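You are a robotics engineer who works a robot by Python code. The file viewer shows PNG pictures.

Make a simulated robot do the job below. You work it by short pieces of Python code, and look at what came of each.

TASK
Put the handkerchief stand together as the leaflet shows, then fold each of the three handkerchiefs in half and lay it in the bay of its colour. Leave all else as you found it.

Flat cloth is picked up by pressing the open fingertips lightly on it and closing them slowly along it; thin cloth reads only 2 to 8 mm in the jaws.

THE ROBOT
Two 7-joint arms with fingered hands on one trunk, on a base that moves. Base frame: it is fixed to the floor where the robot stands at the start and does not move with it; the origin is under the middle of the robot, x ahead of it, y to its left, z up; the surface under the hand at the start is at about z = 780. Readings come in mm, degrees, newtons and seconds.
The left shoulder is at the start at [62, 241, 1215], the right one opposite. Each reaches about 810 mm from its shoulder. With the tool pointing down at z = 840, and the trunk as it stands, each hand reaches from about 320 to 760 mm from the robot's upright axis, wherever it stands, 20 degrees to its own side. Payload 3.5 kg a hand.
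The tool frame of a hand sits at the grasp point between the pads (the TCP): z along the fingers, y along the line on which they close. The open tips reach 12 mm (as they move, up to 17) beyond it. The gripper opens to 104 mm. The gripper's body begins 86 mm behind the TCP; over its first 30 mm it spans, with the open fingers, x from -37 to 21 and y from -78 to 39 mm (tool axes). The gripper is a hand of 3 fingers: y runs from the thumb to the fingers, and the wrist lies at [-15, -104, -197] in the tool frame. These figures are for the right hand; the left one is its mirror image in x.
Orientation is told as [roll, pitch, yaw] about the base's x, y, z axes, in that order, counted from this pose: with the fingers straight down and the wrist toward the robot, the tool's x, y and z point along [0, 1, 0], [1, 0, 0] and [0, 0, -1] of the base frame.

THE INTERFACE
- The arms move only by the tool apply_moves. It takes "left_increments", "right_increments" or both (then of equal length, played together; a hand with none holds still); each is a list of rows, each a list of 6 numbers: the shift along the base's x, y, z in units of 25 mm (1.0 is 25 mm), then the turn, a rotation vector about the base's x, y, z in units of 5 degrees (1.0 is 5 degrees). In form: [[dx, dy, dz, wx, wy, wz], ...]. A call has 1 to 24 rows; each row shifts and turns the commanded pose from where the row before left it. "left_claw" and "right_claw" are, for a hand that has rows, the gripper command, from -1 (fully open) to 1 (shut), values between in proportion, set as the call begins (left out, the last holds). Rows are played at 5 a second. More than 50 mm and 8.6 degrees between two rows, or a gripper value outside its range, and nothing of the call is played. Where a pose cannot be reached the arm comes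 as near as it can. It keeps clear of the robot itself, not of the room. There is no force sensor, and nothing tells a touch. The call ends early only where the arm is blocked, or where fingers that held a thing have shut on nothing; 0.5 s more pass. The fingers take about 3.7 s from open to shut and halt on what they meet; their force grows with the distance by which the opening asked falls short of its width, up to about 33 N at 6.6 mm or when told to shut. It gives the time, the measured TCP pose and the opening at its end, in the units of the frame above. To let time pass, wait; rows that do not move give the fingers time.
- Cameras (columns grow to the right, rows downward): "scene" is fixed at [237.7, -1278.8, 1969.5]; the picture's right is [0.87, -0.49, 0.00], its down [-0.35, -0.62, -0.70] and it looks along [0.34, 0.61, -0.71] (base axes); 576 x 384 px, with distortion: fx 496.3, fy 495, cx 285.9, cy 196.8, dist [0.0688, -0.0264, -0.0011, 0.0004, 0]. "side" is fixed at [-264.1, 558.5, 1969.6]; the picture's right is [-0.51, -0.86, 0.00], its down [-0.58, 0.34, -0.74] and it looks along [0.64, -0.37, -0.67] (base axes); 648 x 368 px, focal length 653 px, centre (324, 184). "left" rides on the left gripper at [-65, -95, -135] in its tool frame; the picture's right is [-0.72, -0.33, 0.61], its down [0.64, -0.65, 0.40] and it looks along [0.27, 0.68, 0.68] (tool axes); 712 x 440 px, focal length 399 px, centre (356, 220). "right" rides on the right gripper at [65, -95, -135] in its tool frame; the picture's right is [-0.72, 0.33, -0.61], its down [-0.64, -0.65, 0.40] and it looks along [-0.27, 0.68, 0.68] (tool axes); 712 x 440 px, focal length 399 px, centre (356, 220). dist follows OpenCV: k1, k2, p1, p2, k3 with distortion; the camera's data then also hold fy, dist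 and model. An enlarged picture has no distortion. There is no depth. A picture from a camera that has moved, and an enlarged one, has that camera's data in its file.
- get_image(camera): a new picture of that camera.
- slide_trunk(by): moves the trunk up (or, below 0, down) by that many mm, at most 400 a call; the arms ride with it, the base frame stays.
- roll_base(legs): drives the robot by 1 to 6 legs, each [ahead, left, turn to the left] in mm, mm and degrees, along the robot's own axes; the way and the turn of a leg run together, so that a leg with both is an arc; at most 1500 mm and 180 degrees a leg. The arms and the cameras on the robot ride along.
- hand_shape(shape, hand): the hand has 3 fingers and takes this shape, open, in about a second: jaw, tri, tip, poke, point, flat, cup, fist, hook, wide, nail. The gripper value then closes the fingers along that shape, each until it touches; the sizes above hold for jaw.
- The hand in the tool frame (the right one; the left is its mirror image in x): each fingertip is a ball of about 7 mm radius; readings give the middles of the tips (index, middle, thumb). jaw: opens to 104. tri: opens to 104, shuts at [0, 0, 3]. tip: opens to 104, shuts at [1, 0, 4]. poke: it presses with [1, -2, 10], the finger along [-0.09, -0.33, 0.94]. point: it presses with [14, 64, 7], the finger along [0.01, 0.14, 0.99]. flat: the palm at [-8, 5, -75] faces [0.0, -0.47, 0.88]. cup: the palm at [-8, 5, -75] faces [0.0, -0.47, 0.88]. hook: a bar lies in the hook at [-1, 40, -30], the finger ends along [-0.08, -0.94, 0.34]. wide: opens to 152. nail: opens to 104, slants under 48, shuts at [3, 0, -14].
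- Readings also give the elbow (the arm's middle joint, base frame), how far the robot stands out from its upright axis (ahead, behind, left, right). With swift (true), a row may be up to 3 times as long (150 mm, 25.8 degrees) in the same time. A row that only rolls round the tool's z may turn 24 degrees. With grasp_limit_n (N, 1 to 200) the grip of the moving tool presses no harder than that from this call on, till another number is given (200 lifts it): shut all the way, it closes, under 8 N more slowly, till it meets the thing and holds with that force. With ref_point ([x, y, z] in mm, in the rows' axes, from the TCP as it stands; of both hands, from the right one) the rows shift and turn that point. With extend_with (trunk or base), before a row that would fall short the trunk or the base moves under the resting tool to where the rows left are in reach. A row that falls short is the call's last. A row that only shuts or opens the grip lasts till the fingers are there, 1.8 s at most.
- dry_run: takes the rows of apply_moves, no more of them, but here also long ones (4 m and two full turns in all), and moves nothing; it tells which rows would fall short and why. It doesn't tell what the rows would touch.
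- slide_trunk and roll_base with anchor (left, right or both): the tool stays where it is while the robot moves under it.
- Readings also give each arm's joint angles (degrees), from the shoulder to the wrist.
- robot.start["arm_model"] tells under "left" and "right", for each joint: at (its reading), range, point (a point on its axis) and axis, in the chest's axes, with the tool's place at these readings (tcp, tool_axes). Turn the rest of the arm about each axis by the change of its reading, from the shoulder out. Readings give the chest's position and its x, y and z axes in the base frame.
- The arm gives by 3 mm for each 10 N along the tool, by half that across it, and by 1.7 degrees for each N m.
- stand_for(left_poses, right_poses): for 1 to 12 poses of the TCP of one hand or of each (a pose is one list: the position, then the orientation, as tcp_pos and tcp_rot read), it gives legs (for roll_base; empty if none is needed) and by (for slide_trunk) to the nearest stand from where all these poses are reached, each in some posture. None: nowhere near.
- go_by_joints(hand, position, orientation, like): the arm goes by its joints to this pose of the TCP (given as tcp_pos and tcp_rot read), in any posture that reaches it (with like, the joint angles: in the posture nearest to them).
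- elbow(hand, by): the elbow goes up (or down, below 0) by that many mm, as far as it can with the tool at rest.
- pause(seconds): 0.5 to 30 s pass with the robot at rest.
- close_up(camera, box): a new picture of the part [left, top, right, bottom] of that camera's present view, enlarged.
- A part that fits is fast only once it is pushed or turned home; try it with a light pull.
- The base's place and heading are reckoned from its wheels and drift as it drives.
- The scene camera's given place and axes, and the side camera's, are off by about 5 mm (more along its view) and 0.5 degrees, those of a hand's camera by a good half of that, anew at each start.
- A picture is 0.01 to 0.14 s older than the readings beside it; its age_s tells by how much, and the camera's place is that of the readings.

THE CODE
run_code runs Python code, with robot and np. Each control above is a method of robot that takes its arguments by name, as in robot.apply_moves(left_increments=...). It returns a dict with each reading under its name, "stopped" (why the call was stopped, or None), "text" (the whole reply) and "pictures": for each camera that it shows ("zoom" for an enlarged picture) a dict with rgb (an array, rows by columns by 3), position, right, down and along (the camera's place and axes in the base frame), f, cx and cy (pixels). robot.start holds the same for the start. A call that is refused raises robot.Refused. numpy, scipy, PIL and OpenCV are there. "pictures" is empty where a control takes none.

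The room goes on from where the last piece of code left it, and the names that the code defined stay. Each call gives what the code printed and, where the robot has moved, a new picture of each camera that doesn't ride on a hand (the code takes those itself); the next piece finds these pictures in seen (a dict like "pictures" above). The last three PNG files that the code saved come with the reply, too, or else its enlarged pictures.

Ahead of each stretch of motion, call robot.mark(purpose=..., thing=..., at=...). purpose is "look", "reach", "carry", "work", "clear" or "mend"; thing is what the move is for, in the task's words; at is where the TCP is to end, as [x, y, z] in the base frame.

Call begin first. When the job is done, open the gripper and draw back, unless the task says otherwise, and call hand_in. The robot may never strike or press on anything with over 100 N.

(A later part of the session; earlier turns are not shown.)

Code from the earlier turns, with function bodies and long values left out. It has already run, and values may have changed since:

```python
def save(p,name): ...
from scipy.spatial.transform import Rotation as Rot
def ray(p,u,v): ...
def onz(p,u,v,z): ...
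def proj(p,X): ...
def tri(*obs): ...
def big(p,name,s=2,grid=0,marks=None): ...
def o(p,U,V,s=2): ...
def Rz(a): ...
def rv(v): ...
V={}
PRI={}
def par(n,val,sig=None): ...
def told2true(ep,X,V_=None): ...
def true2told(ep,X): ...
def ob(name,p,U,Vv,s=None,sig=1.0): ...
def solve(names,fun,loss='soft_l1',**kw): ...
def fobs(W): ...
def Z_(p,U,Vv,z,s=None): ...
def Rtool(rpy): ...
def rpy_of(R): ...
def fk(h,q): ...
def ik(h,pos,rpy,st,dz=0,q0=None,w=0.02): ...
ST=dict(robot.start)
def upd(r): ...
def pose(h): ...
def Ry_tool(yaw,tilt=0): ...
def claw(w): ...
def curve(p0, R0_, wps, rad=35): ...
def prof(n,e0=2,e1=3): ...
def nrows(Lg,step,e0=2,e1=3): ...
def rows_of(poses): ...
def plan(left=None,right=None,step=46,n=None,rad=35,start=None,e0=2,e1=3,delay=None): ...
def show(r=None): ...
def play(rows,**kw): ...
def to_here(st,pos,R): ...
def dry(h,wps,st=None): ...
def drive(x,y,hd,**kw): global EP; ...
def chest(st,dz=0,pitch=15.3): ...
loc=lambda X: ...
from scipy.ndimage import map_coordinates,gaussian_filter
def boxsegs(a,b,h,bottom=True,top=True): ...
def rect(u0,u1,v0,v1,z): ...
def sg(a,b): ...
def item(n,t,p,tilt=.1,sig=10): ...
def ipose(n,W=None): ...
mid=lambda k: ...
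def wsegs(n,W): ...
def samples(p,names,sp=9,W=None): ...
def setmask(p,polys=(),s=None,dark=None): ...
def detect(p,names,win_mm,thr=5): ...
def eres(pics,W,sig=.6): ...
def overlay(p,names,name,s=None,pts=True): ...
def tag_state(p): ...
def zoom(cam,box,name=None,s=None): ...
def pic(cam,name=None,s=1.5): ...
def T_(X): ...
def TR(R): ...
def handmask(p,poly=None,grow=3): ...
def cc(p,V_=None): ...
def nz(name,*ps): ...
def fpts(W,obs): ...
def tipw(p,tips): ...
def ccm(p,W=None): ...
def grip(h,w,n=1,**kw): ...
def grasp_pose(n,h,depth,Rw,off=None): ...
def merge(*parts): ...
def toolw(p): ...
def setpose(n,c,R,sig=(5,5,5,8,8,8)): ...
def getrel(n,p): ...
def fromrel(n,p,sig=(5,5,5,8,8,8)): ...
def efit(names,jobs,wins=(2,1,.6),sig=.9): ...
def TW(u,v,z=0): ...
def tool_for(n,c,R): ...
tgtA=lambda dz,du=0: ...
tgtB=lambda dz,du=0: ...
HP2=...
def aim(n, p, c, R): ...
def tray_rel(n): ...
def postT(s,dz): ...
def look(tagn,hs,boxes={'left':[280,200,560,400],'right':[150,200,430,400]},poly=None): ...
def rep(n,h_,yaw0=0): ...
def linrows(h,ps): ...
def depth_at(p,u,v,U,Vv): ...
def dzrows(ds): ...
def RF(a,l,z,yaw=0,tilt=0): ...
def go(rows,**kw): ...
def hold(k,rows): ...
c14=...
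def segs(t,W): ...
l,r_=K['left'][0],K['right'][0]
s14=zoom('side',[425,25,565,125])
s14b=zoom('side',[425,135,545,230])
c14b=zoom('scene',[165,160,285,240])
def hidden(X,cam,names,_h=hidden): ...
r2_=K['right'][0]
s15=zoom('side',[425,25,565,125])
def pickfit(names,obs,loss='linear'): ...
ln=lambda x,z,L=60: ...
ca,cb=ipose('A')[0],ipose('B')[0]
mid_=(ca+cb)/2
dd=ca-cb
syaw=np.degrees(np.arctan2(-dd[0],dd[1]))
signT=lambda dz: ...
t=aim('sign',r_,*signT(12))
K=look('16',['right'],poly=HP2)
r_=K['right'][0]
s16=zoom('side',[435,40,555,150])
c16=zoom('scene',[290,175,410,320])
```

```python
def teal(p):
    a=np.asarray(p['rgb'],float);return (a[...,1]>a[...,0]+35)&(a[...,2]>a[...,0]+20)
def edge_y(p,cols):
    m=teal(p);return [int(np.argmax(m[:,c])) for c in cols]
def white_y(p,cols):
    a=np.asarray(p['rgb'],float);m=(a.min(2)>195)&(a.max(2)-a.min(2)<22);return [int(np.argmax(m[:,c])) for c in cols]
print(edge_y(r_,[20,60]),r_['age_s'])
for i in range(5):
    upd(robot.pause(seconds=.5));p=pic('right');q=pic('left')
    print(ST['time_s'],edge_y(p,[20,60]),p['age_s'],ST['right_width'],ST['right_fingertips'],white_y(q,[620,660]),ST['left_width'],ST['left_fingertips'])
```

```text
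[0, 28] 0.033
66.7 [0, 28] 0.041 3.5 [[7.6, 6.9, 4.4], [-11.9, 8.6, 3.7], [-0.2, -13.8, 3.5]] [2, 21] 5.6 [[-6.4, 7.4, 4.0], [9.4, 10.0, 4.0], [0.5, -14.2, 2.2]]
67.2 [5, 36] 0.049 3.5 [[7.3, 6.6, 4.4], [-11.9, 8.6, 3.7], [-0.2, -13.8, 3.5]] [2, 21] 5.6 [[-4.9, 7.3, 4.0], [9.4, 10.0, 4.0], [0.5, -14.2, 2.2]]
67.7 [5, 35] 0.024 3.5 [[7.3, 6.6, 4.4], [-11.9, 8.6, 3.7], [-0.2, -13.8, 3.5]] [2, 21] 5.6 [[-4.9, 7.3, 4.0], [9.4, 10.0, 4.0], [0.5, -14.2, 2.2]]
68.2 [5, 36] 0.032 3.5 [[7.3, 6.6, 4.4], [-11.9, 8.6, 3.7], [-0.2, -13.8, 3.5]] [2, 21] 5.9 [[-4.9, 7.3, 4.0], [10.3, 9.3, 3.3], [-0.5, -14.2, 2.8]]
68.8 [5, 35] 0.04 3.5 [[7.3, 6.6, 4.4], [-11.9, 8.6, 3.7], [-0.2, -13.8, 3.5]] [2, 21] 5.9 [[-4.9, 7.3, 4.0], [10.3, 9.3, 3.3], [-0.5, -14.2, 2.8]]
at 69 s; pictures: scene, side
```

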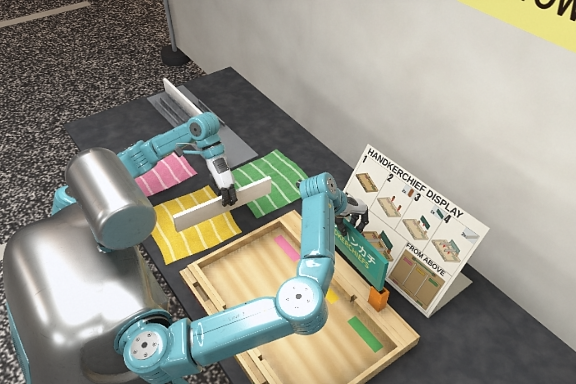

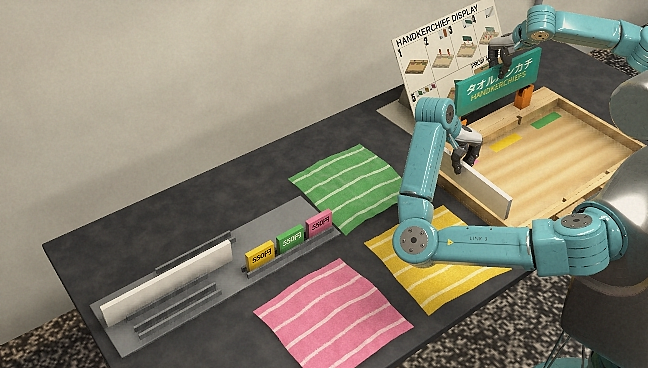

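```python
K=look('17',['right'],poly=HP2);r_=K['right'][0];fromrel('sign',r_)
s17=zoom('side',[435,40,555,150]);c17=zoom('scene',[290,175,410,320])
MS=[[(590,190),(600,0),(900,0),(790,80),(765,170),(710,270),(665,260),(690,170)],[(60,736),(110,400),(370,380),(420,520),(450,580),(570,630),(570,736)]]
MC=[[(290,0),(520,0),(680,160),(680,260),(640,310),(590,270),(560,325),(500,300),(500,480),(450,650),(460,768),(0,768),(0,670),(190,620),(295,500),(320,130)]]
setmask(s17,MS);setmask(c17,MC)
def scanfit(n,jobs,yaws=np.arange(-8,8.1,.5),win=1.2):
    p0=V['p_'+n].copy();best=[]
    for y in yaws:
        V['p_'+n]=p0+[0,0,0,0,0,y];best.append(sum(detect(p,[n],win,thr=7) for p in jobs))
    V['p_'+n]=p0+[0,0,0,0,0,yaws[int(np.argmax(np.convolve(best,[1,2,1],'same')))]];print(best)
scanfit('sign',[s17,c17,r_])
efit(['n_r17','p_sign'],[(r_,['tray','sign']),(s17,['tray','B','sign']),(c17,['tray','B','sign'])],(3,2,1.2,.8))
def signrep():
    c,R=ipose('sign');Rs=Rz(syaw)
    print('ends',[(Rs.T@(c+R@[0,s*149.7,-110.5]-mid_)).round(1) for s in(1,-1)],'rot',np.degrees(Rot.from_matrix(Rs.T@R).as_rotvec()))
signrep();overlay(r_,['tray','A','sign'],'a.png');overlay(s17,['tray','B','sign'],'b.png');overlay(c17,['tray','B','sign'],'c.png')
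```

```text
[58, 47, 41, 43, 46, 44, 57, 60, 55, 56, 48, 69, 78, 83, 78, 66, 59, 48, 42, 41, 36, 42, 54, 50, 55, 57, 53, 54, 55, 55, 54, 52, 50]
n [77, 199, 173] med [0.24, 0.11, 0.11]
n_r17 [-0.12 -0.19 -0.14 -0.06 -0.07  0.01] [0.22 0.28 0.31 0.08 0.06 0.07]
p_sign [ 798.34 -629.29 1010.9    -2.89    3.06    1.55] [0.27 0.38 0.33 0.21 0.11 0.17]
ends [array([  6.8, 134.5,   3.3]), array([ -16. , -163.7,   18.4])] rot [-2.77  3.17 -4.45]
at 69 s; pictures: a.png, b.png, c.png
```

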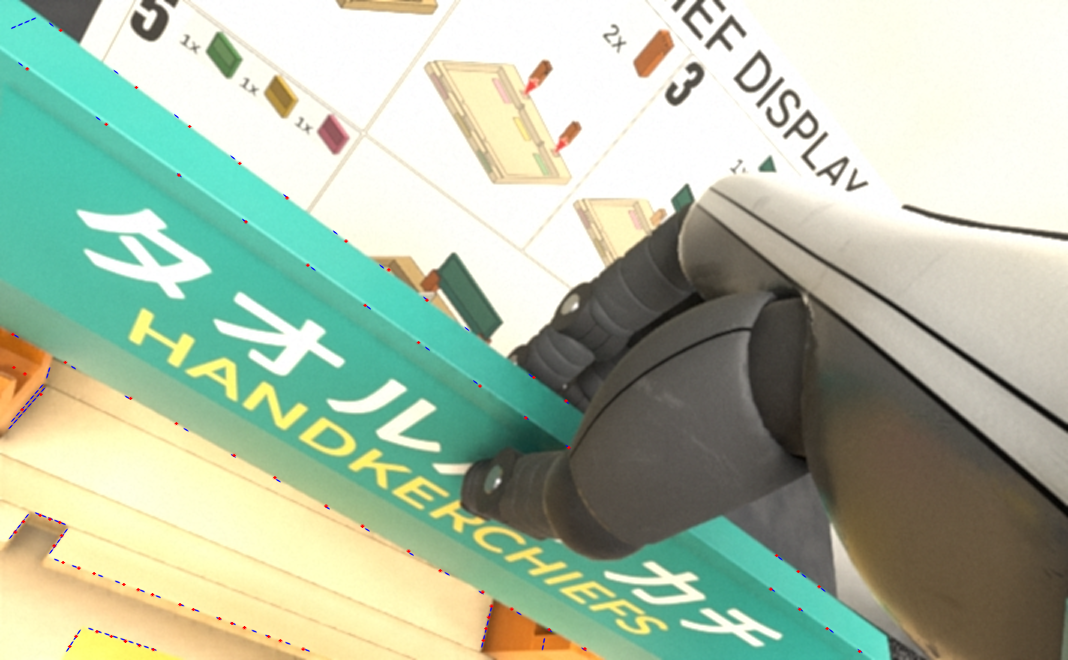

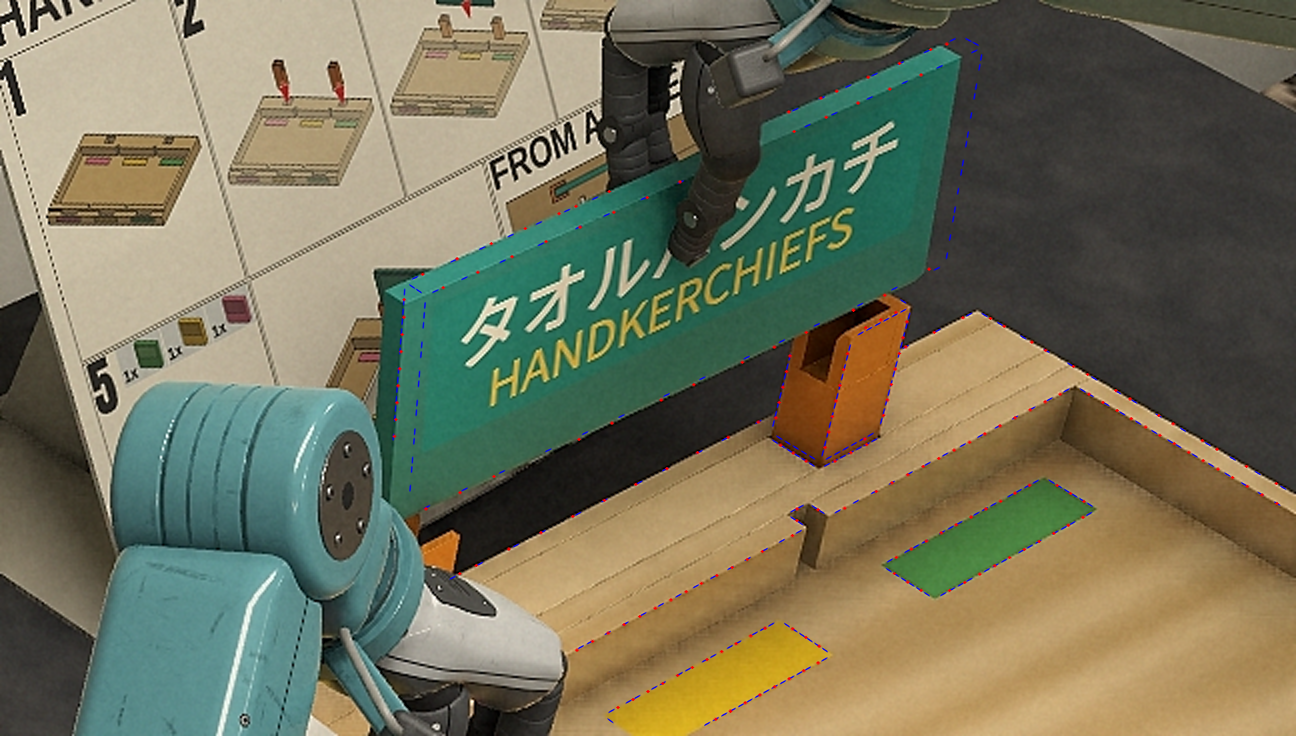

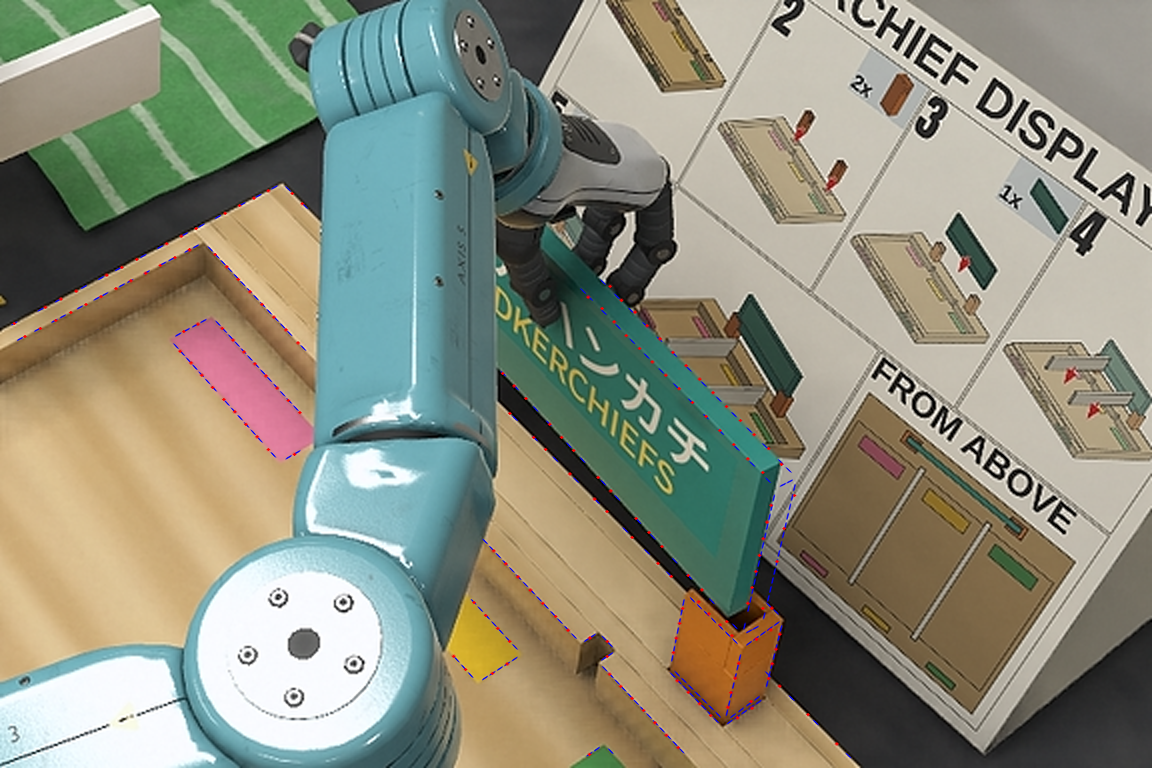

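```python
pickfit(['p_sign'],[(s17,'sign',(6,149.7,0),383,290),(s17,'sign',(-6,149.7,0),403,302),(s17,'sign',(-6,-149.7,0),960,57),(s17,'sign',(6,-149.7,0),941,44),(c17,'sign',(6,-149.7,0),780,463),(c17,'sign',(-6,-149.7,0),759,473),(c17,'sign',(-6,-149.7,-105.6),731,612),(r_,'sign',(6,-149.7,0),889,636)])
efit(['n_r17','p_sign'],[(r_,['tray','sign']),(s17,['tray','B','sign']),(c17,['tray','B','sign'])],(1.5,1,.8))
signrep();overlay(r_,['tray','A','sign'],'a.png');overlay(s17,['tray','B','sign'],'b.png');print(getrel('sign',r_))
```

```text
pick res [ 0.  -0.7  0.2  0.4  0.9  0.1 -0.3  0.4  0.1 -1.3  0.2 -0.9  0.5  0.9 -0.5  0.3]
n [79, 218, 179] med [0.24, 0.11, 0.09]
n_r17 [-0.14 -0.16 -0.07 -0.04 -0.07  0.05] [0.21 0.27 0.3  0.08 0.06 0.07]
p_sign [ 798.26 -618.22 1010.08   -2.6     3.11    1.78] [0.21 0.18 0.24 0.09 0.1  0.07]
ends [array([  7.3, 146.1,   3.2]), array([ -14.3, -152.2,   16.8])] rot [-2.48  3.21 -4.22]
(array([ -1.73,  -2.37, -24.09]), array([[ 0.1 ,  0.99, -0.  ],
       [ 0.99, -0.1 ,  0.04],
       [ 0.04, -0.  , -1.  ]]))
at 69 s; pictures: a.png, b.png
```

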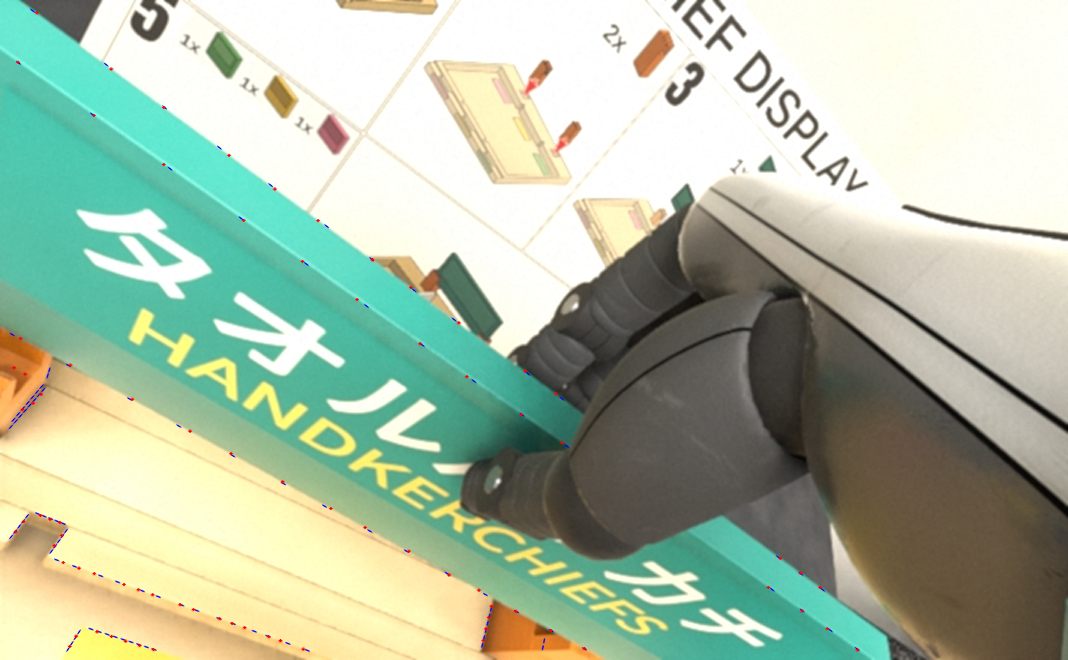

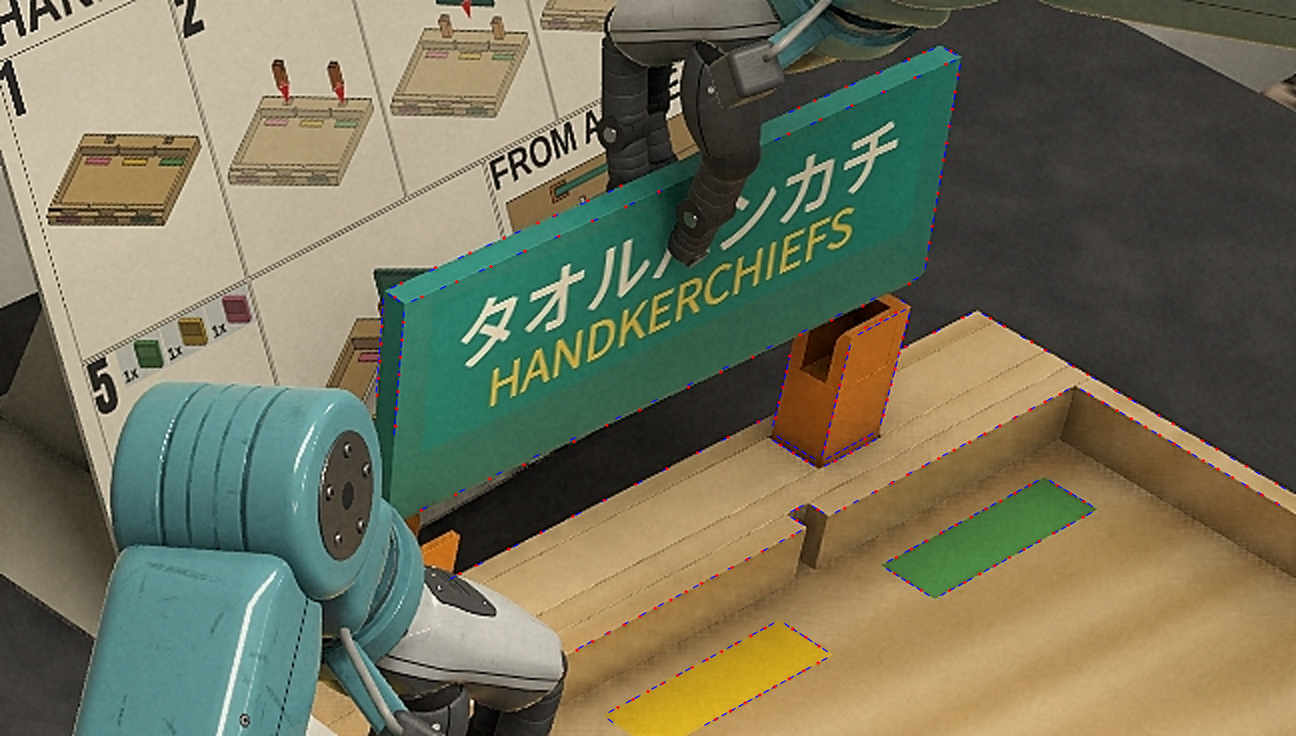

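```python
t=aim('sign',r_,*signT(3))
go(plan(right=[t],step=9,e0=1,e1=2))
def signlook(tg):
    global r_,s17,c17
    K=look(tg,['right'],poly=HP2);r_=K['right'][0];fromrel('sign',r_,(3,3,3,3,3,5))
    s17=zoom('side',[435,40,555,150]);c17=zoom('scene',[290,175,410,320]);setmask(s17,MS);setmask(c17,MC)
    efit(['n_r'+tg,'p_sign'],[(r_,['tray','sign']),(s17,['tray','B','sign']),(c17,['tray','B','sign'])],(3,2,1.2,.8))
    signrep();overlay(r_,['tray','A','sign'],'a.png');overlay(s17,['tray','B','sign'],'b.png');overlay(c17,['tray','B','sign'],'c.png');getrel('sign',r_)
signlook('18')
```

```text
left [571.9, -304.9, 945.0] [-0.2, 0.0, -84.7] w 5.9 q [80.2, 40.9, -39.4, 106.7, 99.7, -94.7, -28.1] elb [407.0, -47.1, 982.0]
right [792.5, -608.3, 979.5] [-0.1, -2.7, -0.5] w 3.1 q [117.8, 32.1, -88.3, 84.9, 65.8, -78.4, 59.8] elb [512.0, -841.0, 1122.0]
t 70.5 base [104.5, -497.2, 4.8] chest [197.7, -490.2, 1068.4] stopped None
n [49, 182, 147] med [0.28, 0.1, 0.11]
n_r18 [-0.    0.15 -0.02 -0.02 -0.03  0.17] [0.23 0.28 0.34 0.08 0.07 0.12]
p_sign [ 796.18 -621.34 1005.6    -0.38    0.48    5.7 ] [0.35 0.36 0.43 0.24 0.15 0.16]
ends [array([  0.3, 147.6,   4.3]), array([  -1.3, -151.8,    6.3])] rot [-0.38  0.49 -0.3 ]
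at 70 s; pictures: scene, side, a.png, b.png, c.png
```

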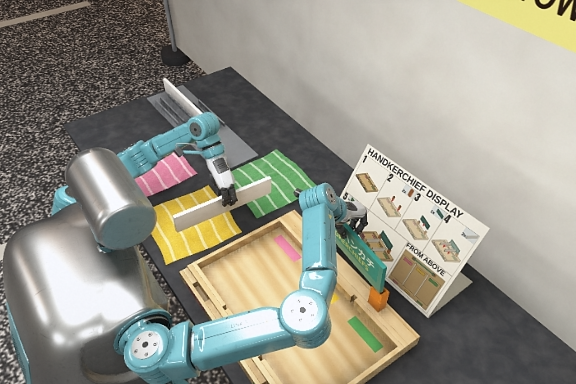

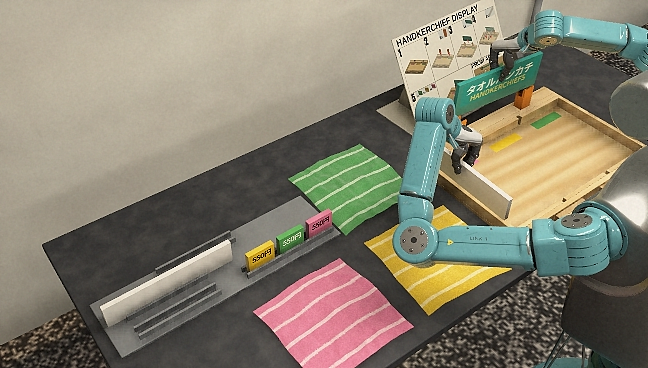

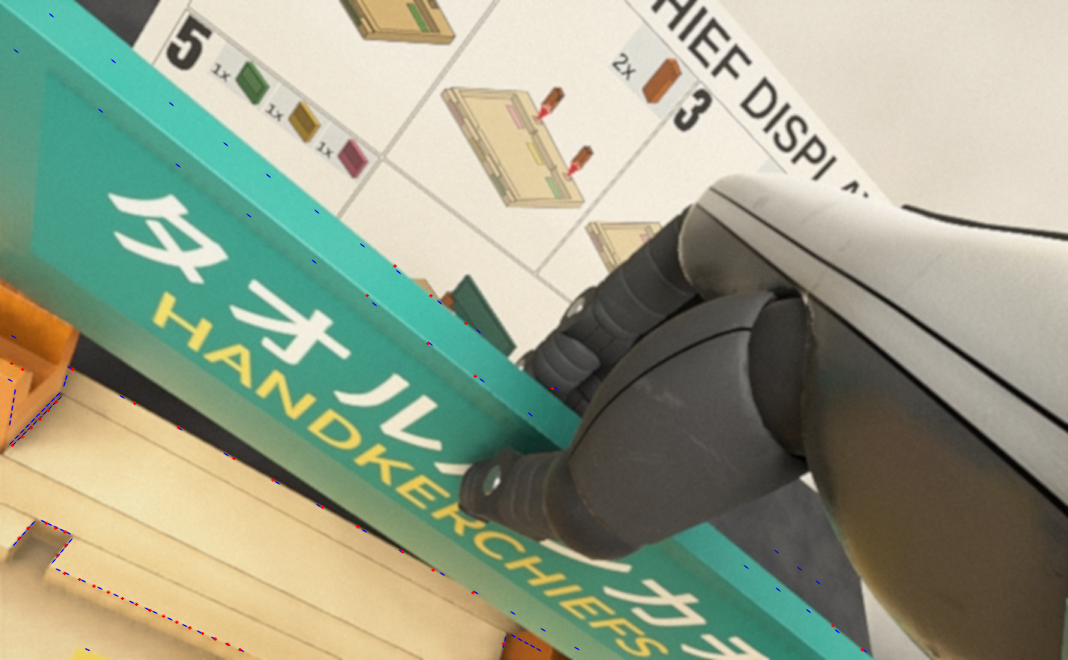

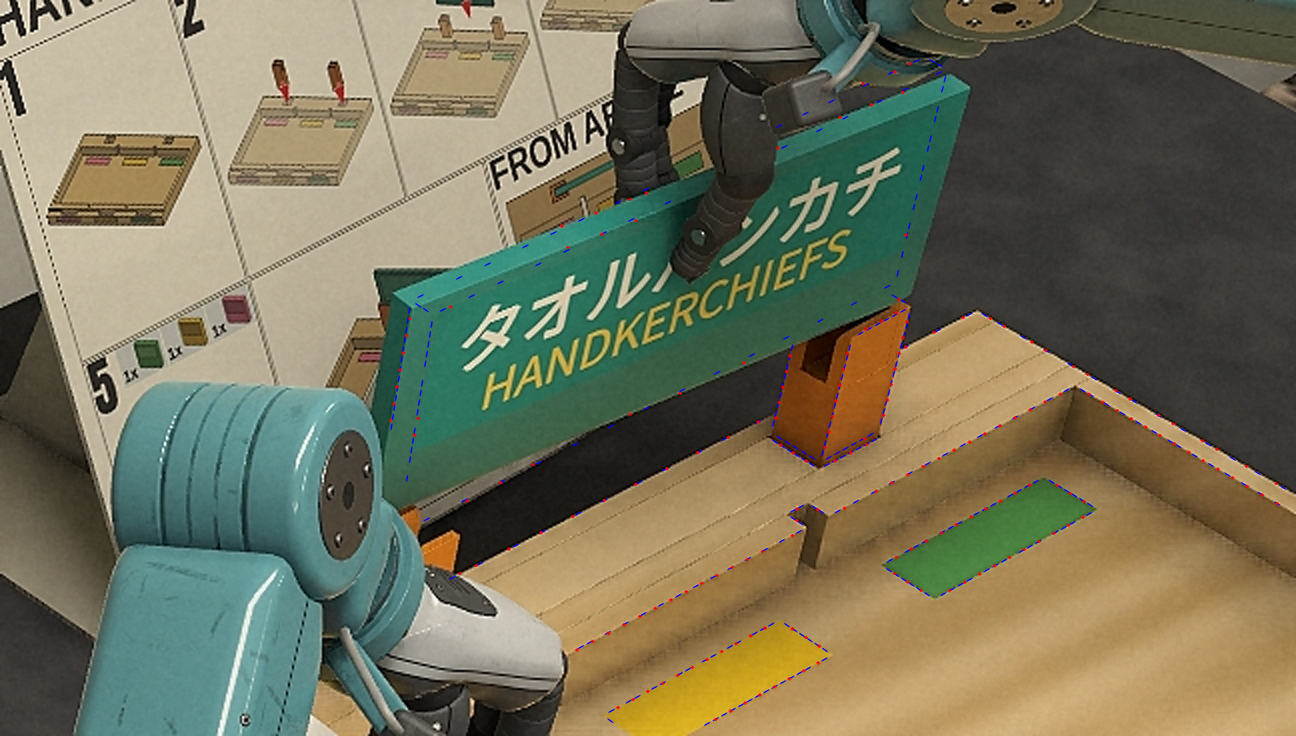

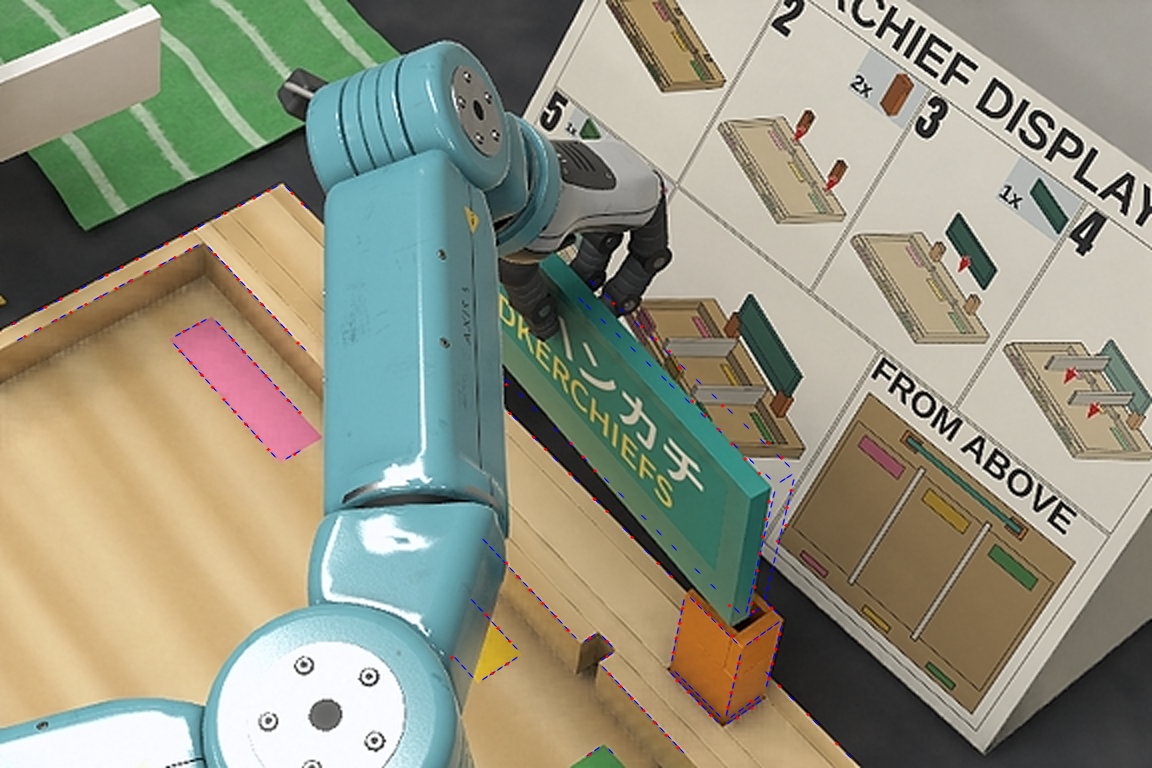

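```python
print(ST['right_fingertips'])
pickfit(['p_sign'],[(s17,'sign',(6,149.7,0),392,293),(s17,'sign',(-6,149.7,0),411,304),(s17,'sign',(-6,-149.7,0),970,87),(s17,'sign',(6,-149.7,0),952,73),(s17,'sign',(-6,-149.7,-105.6),913,286),(c17,'sign',(6,-149.7,0),770,486),(c17,'sign',(-6,-149.7,0),749,496),(c17,'sign',(-6,-149.7,-105.6),731,621)])
efit(['n_r18','p_sign'],[(r_,['tray','sign']),(s17,['tray','B','sign']),(c17,['tray','B','sign'])],(1.5,1,.8))
signrep();overlay(r_,['tray','A','sign'],'a.png');overlay(s17,['tray','B','sign'],'b.png');print(getrel('sign',r_))
```

```text
[[3.4, 6.1, 2.8], [-11.0, 8.7, 4.0], [0.1, -15.1, 4.1]]
pick res [-0.4 -1.2 -0.   1.5  1.4 -1.1  0.  -1.4 -1.7  2.1 -0.  -1.  -0.1 -0.1  0.2  1.8]
n [84, 216, 174] med [0.24, 0.09, 0.1]
n_r18 [-0.04 -0.19 -0.15  0.06  0.   -0.02] [0.22 0.27 0.29 0.08 0.06 0.07]
p_sign [ 794.29 -621.02 1003.58   -0.68   -2.22    1.06] [0.21 0.2  0.24 0.09 0.09 0.06]
ends [array([ 15.7, 146.6,   1.6]), array([ -10.2, -151.7,    5.1])] rot [-0.78 -2.19 -4.94]
(array([ -2.27,  -4.31, -24.47]), array([[ 0.02,  1.  ,  0.01],
       [ 1.  , -0.02,  0.01],
       [ 0.01,  0.01, -1.  ]]))
at 70 s; pictures: a.png, b.png
```

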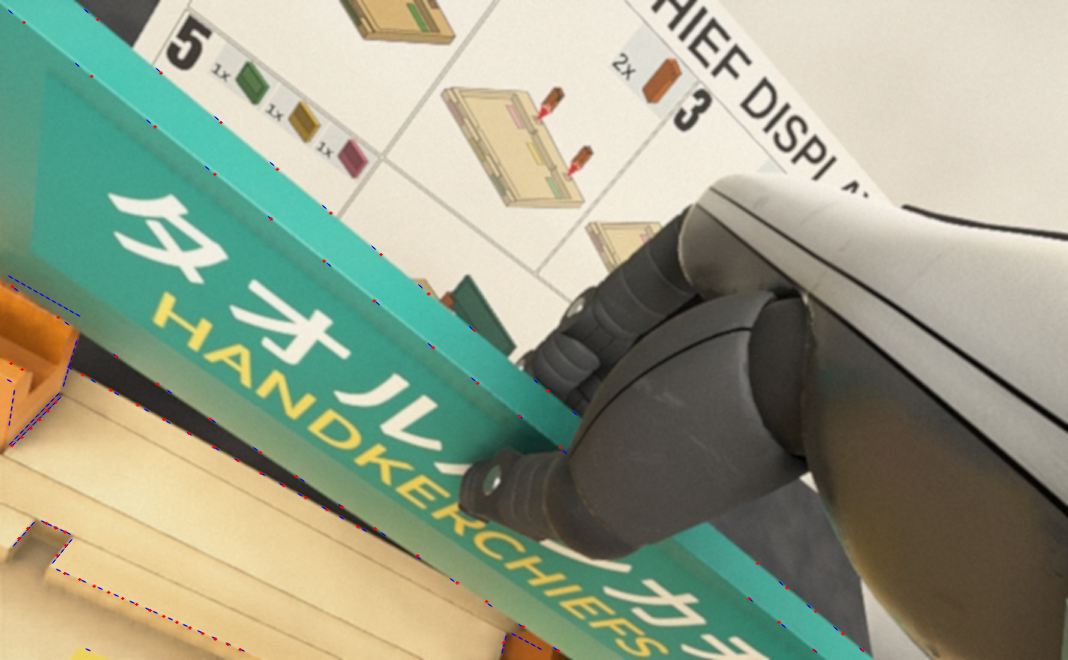

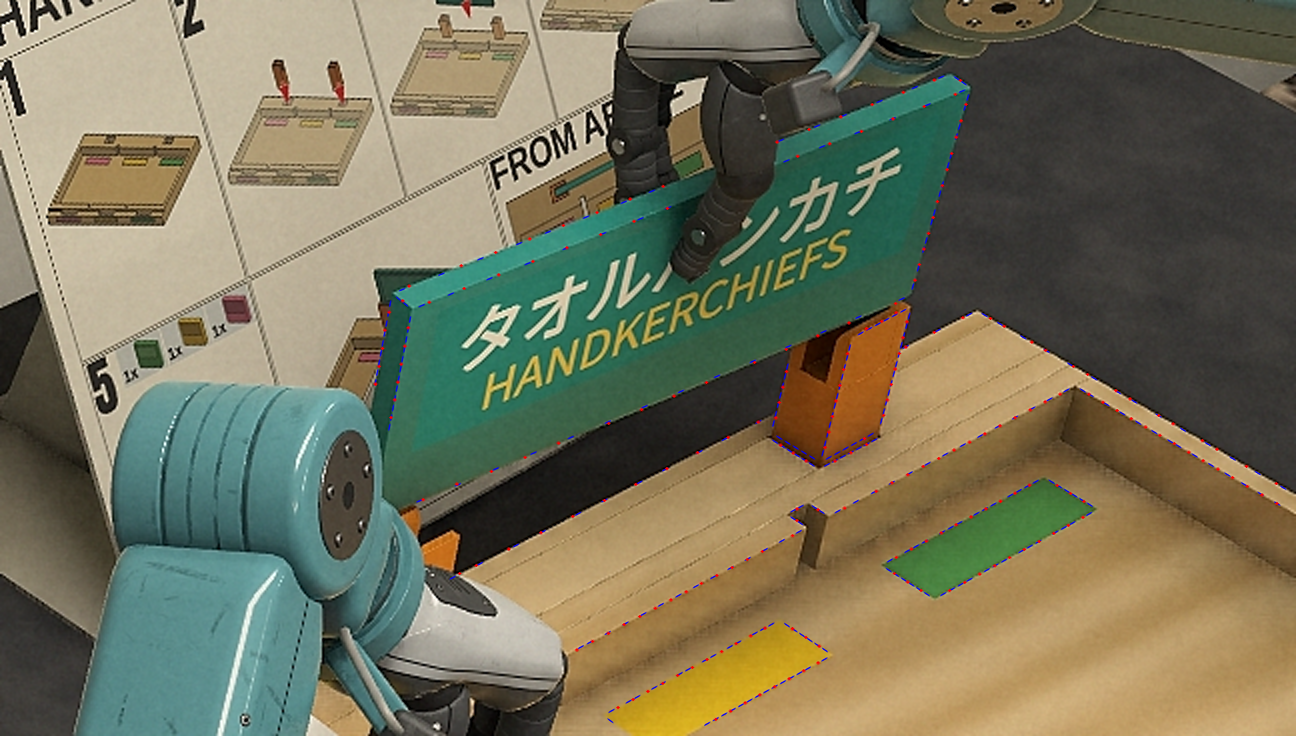

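```python
from scipy.ndimage import distance_transform_edt as edt, binary_fill_holes, binary_opening, binary_closing
def silfit(n,pics,mf,toponly=False,starts=((0,0,0),)):
    sdf=[]
    for p in pics:
        m=binary_fill_holes(binary_closing(np.pad(mf(p),8,'edge'),iterations=2))[8:-8,8:-8];m=binary_opening(np.pad(m,4,'edge'),iterations=2)[4:-4,4:-4]
        sdf.append(edt(~m)-edt(m))
    def pts_(p):
        q=cc(p);out=[]
        for A,B,n1,n2 in wsegs(n,V):
            e=q['position']-(A+B)/2;e/=np.linalg.norm(e);c,R=ipose(n)
            if toponly:
                if abs(n2@R[:,2])<.9: continue
            elif np.allclose(n1,n2):
                if e@n1<.05: continue
            elif (e@n1>0)==(e@n2>0): continue
            for t in np.linspace(.04,.96,int(np.clip(np.linalg.norm(B-A)/8,2,30))):
                X=A+t*(B-A)
                if (X-q['position'])@q['along']<20: continue
                u,v=proj(q,X)[0];Hh,Ww=p['rgb'].shape[:2]
                if 8<u<Ww-8 and 8<v<Hh-8 and not(p.get('mask') is not None and p['mask'][int(v),int(u)]): out.append(R.T@(X-c))
        return np.array(out).reshape(-1,3)
    p0=V['p_'+n].copy();best=None
    for s in starts:
        V['p_'+n]=p0+[0,0,0,*s]
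        for it in range(2):
            Ls=[pts_(p) for p in pics];qs=[cc(p) for p in pics]
            def f(W):
                c,R=ipose(n,W);r=[]
                for L_,q,d in zip(Ls,qs,sdf):
                    if len(L_): uv=proj(q,c+L_@R.T)-.5;r.append(map_coordinates(d,[uv[:,1],uv[:,0]],order=1,mode='nearest')/(2 if it==0 else 1))
                return np.concatenate(r)
            solve(['p_'+n],f,'soft_l1' if it==0 else 'cauchy',max_nfev=40,diff_step=None)
        cost=np.mean(np.minimum(np.abs(f(V)),3))
        if best is None or cost<best[0]:best=(cost,V['p_'+n].copy())
    V['p_'+n]=best[1];return best[0]
keep=V['p_sign'].copy();V['p_sign']=np.array([796.18,-621.34,1005.6,-0.38,0.48,5.7]);PRI['p_sign']=(keep,np.array([4,4,4,4,4,6.]))
print(silfit('sign',[r_,s17,c17],teal),V['p_sign'],keep);V['p_sign']=keep
def signlook(tg,pics=True):
    global r_,s17,c17
    K=look(tg,['right'],poly=HP2);r_=K['right'][0];fromrel('sign',r_,(3,3,3,3,3,5))
    s17=zoom('side',[435,40,555,150]);c17=zoom('scene',[290,175,410,320]);setmask(s17,MS);setmask(c17,MC)
    print('sil',silfit('sign',[r_,s17,c17],teal,starts=((0,0,0),(0,0,3),(0,0,-3))))
    efit(['n_r'+tg,'p_sign'],[(r_,['tray','sign']),(s17,['tray','B','sign']),(c17,['tray','B','sign'])],(1.5,1,.8))
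    signrep();getrel('sign',r_)
    if pics: overlay(r_,['tray','A','sign'],'a.png');overlay(s17,['tray','B','sign'],'b.png');overlay(c17,['tray','B','sign'],'c.png')
def end_over(dz,droll=0,s=1):
    c,R=ipose('sign');R2_=rv(Rz(syaw)@[droll,0,0])@R
    e=R2_@[0,s*149.7,-110.3];m=R2_@[0,s*135,-110.3];Rs=Rz(syaw)
    c2=mid_+Rs@np.array([-(Rs.T@m)[0],s*149.2-(Rs.T@e)[1],dz-(Rs.T@e)[2]]);return c2,R2_
t=aim('sign',r_,*end_over(3,-1.5));print(t[0]-pose('right')[0])
go(plan(right=[t],step=4,e0=2,e1=2));signlook('19')
```

```text
2.005428037972483 [ 786.24 -619.9  1011.44   -0.42  -11.35    1.59] [ 794.29 -621.02 1003.58   -0.68   -2.22    1.06]
[-14.79   3.58   5.03]
left [571.9, -304.8, 945.0] [-0.2, 0.0, -84.7] w 5.9 q [80.2, 40.9, -39.4, 106.7, 99.7, -94.7, -28.1] elb [407.0, -47.1, 982.0]
right [777.1, -603.5, 984.5] [-1.3, -2.6, -0.4] w 3.5 q [118.7, 32.2, -88.1, 88.4, 65.7, -81.3, 61.9] elb [510.0, -842.0, 1127.0]
t 72.1 base [104.5, -497.1, 4.8] chest [197.6, -490.1, 1068.4] stopped None
sil 1.993851700440335
n [82, 180, 138] med [0.25, 0.1, 0.11]
n_r19 [ 0.24  0.17  0.44 -0.03 -0.    0.13] [0.25 0.27 0.33 0.08 0.07 0.08]
p_sign [ 773.08 -616.81 1015.23   -0.48  -10.51    2.99] [0.59 0.52 0.64 0.21 0.18 0.15]
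ends [array([  6. , 153. ,  15.5]), array([ -10. , -145.9,   18. ])] rot [ -0.76 -10.5   -3.  ]
at 72 s; pictures: scene, side, a.png, b.png, c.png
```

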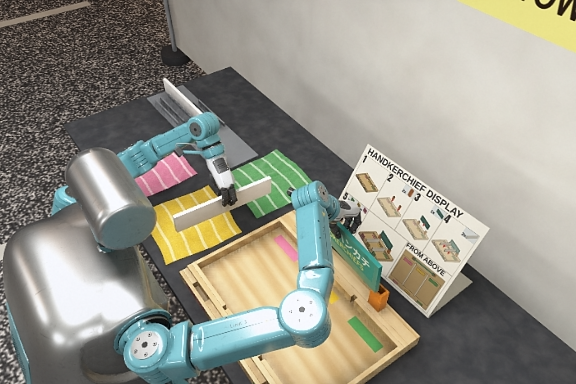

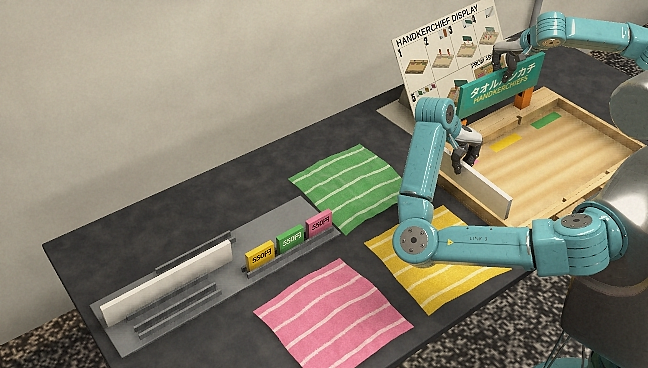

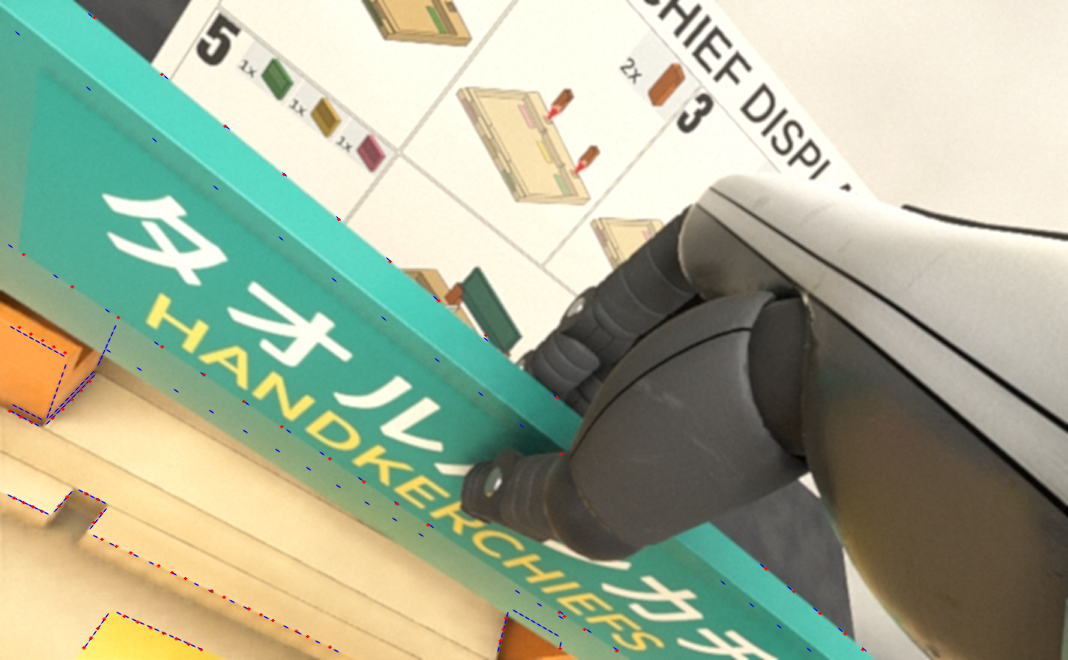

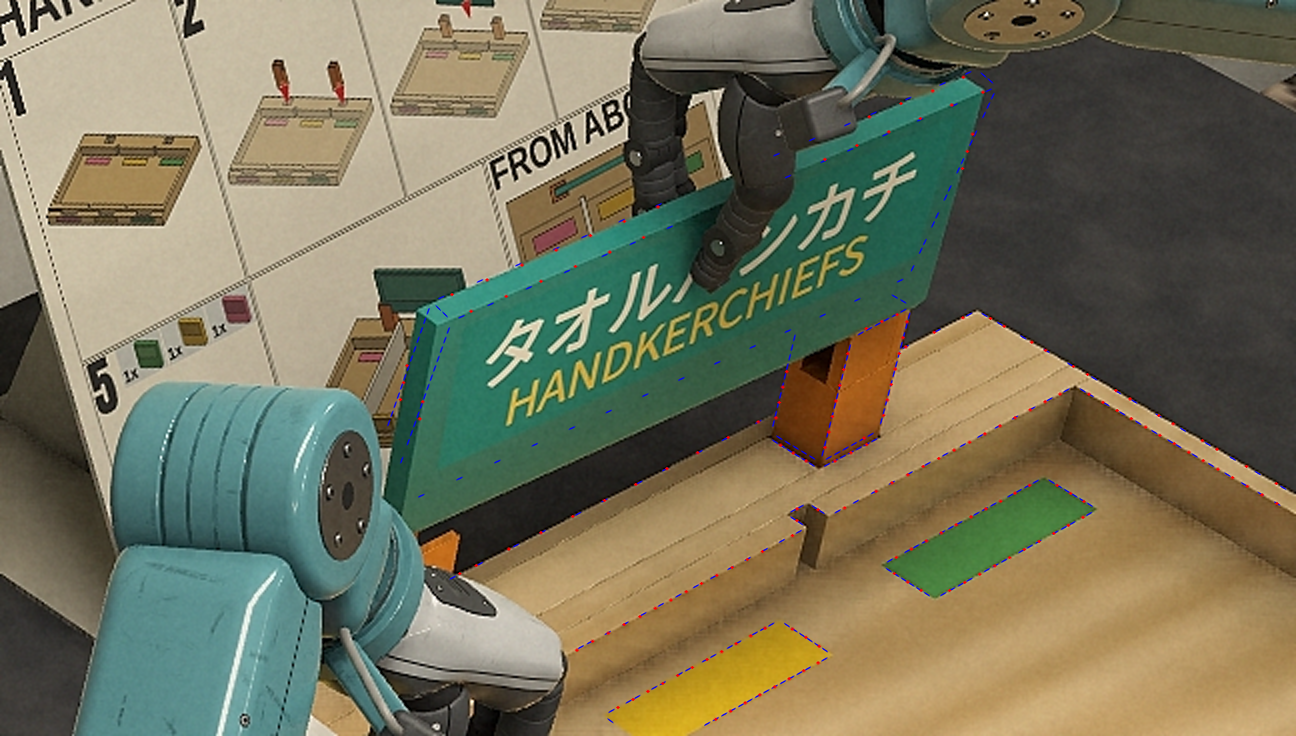

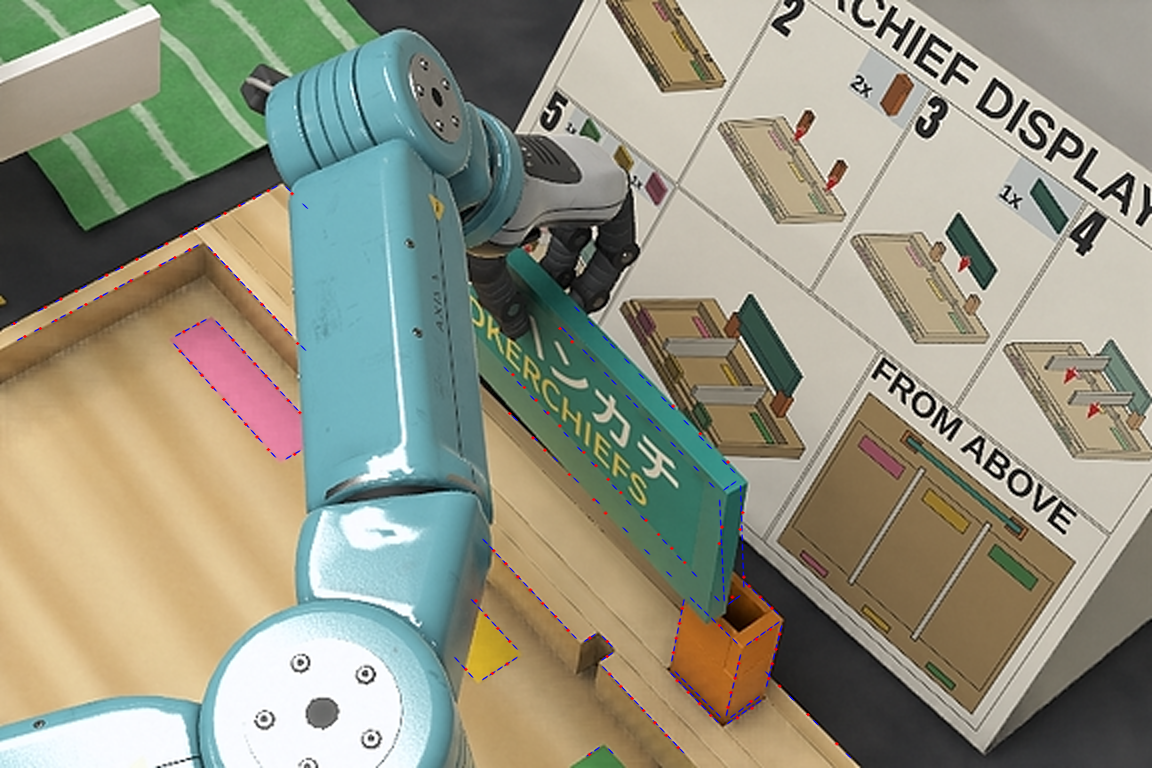

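```python
def teal(p):
    a=gaussian_filter(np.asarray(p['rgb'],float),(1,1,0));return (a[...,1]>a[...,0]+5)
V['n_r19']*=0
pickfit(['p_sign'],[(s17,'sign',(6,149.7,0),419,311),(s17,'sign',(-6,149.7,0),438,324),(s17,'sign',(-6,-149.7,0),983,90),(s17,'sign',(6,-149.7,0),964,77),(s17,'sign',(-6,-149.7,-105.6),926,298),(c17,'sign',(6,-149.7,0),747,480),(c17,'sign',(-6,-149.7,0),727,490),(c17,'sign',(-6,-149.7,-105.6),707,617)])
efit(['n_r19','p_sign'],[(r_,['tray','sign']),(s17,['tray','B','sign']),(c17,['tray','B','sign'])],(1.5,1,.8))
signrep();overlay(r_,['tray','A','sign'],'a.png');print(getrel('sign',r_))
keep=V['p_sign'].copy();V['p_sign']=keep+[1,1,1,1,2,3];print(silfit('sign',[r_,s17,c17],teal),V['p_sign'],keep);V['p_sign']=keep
```

```text
pick res [-0.6 -0.7  0.4  0.7  0.7 -0.6 -0.7 -1.  -1.5  0.  -0.3 -0.6 -0.6  0.5 -0.4  2.3]
n [92, 216, 164] med [0.21, 0.1, 0.1]
n_r19 [-0.03  0.16  0.11 -0.04 -0.08  0.08] [0.23 0.26 0.3  0.08 0.06 0.07]
p_sign [ 779.4  -616.7  1008.72   -0.74   -1.69    2.64] [0.2  0.19 0.24 0.09 0.09 0.06]
ends [array([ -3.8, 152.8,   6.5]), array([ -21.4, -146.1,   10.4])] rot [-0.79 -1.67 -3.35]
(array([ -3.41,  -3.85, -24.27]), array([[ 0.04,  1.  , -0.01],
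       [ 1.  , -0.04,  0.02],
       [ 0.02, -0.01, -1.  ]]))
1.2136443700327753 [ 780.97 -617.47 1008.58   -1.38   -1.16    2.27] [ 779.4  -616.7  1008.72   -0.74   -1.69    2.64]
at 72 s; pictures: a.png
```

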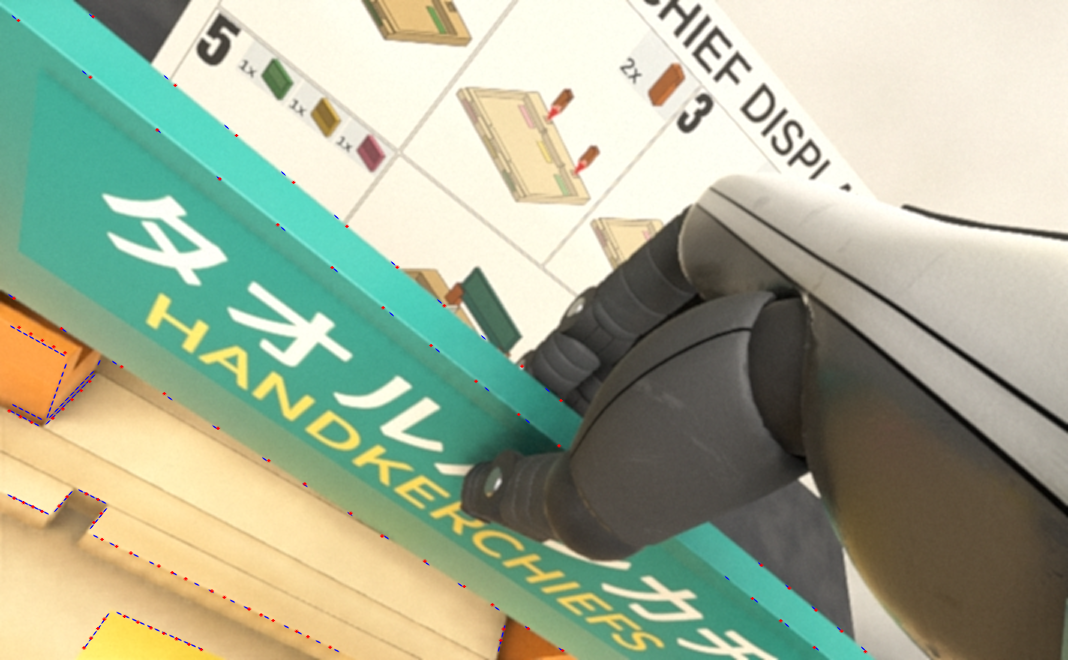

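```python
def centred(dzlow,lean=0):
    c,R=ipose('sign');Rs=Rz(syaw);w=np.degrees(Rot.from_matrix(Rs.T@R).as_rotvec())
    R2_=Rs@rv([w[0],w[1]*(1-lean),0]);b=R2_@[0,0,-110.3];lo=min((R2_@[0,s*149.7,-110.3])[2] for s in(1,-1))
    return mid_+[-b[0],-b[1],dzlow-lo],R2_
t=aim('sign',r_,*centred(4.5,.5));print(t[0]-pose('right')[0])
go(plan(right=[t],n=9,e0=3,e1=4));signlook('20')
```

```text
[13.91 -1.88 -2.12]
left [571.9, -304.8, 945.0] [-0.2, 0.0, -84.7] w 5.6 q [80.2, 40.9, -39.4, 106.7, 99.7, -94.7, -28.1] elb [407.0, -47.1, 982.0]
right [791.2, -605.9, 982.7] [-1.5, -1.9, 2.6] w 3.5 q [117.8, 31.5, -87.5, 83.8, 67.0, -78.7, 55.6] elb [513.0, -838.0, 1123.0]
t 74.2 base [104.5, -497.2, 4.8] chest [197.7, -490.2, 1068.4] stopped None
sil 1.214563803182532
n [76, 219, 173] med [0.22, 0.1, 0.1]
n_r20 [-0.4  -0.11 -0.24 -0.01 -0.12  0.05] [0.28 0.26 0.36 0.07 0.08 0.07]
p_sign [ 793.55 -619.32 1006.81   -0.81   -1.06    5.63] [0.21 0.19 0.25 0.09 0.09 0.06]
ends [array([  1. , 149. ,   4.4]), array([  -0.9, -150.3,    8.6])] rot [-0.81 -1.06 -0.37]
at 74 s; pictures: scene, side, a.png, b.png, c.png
```

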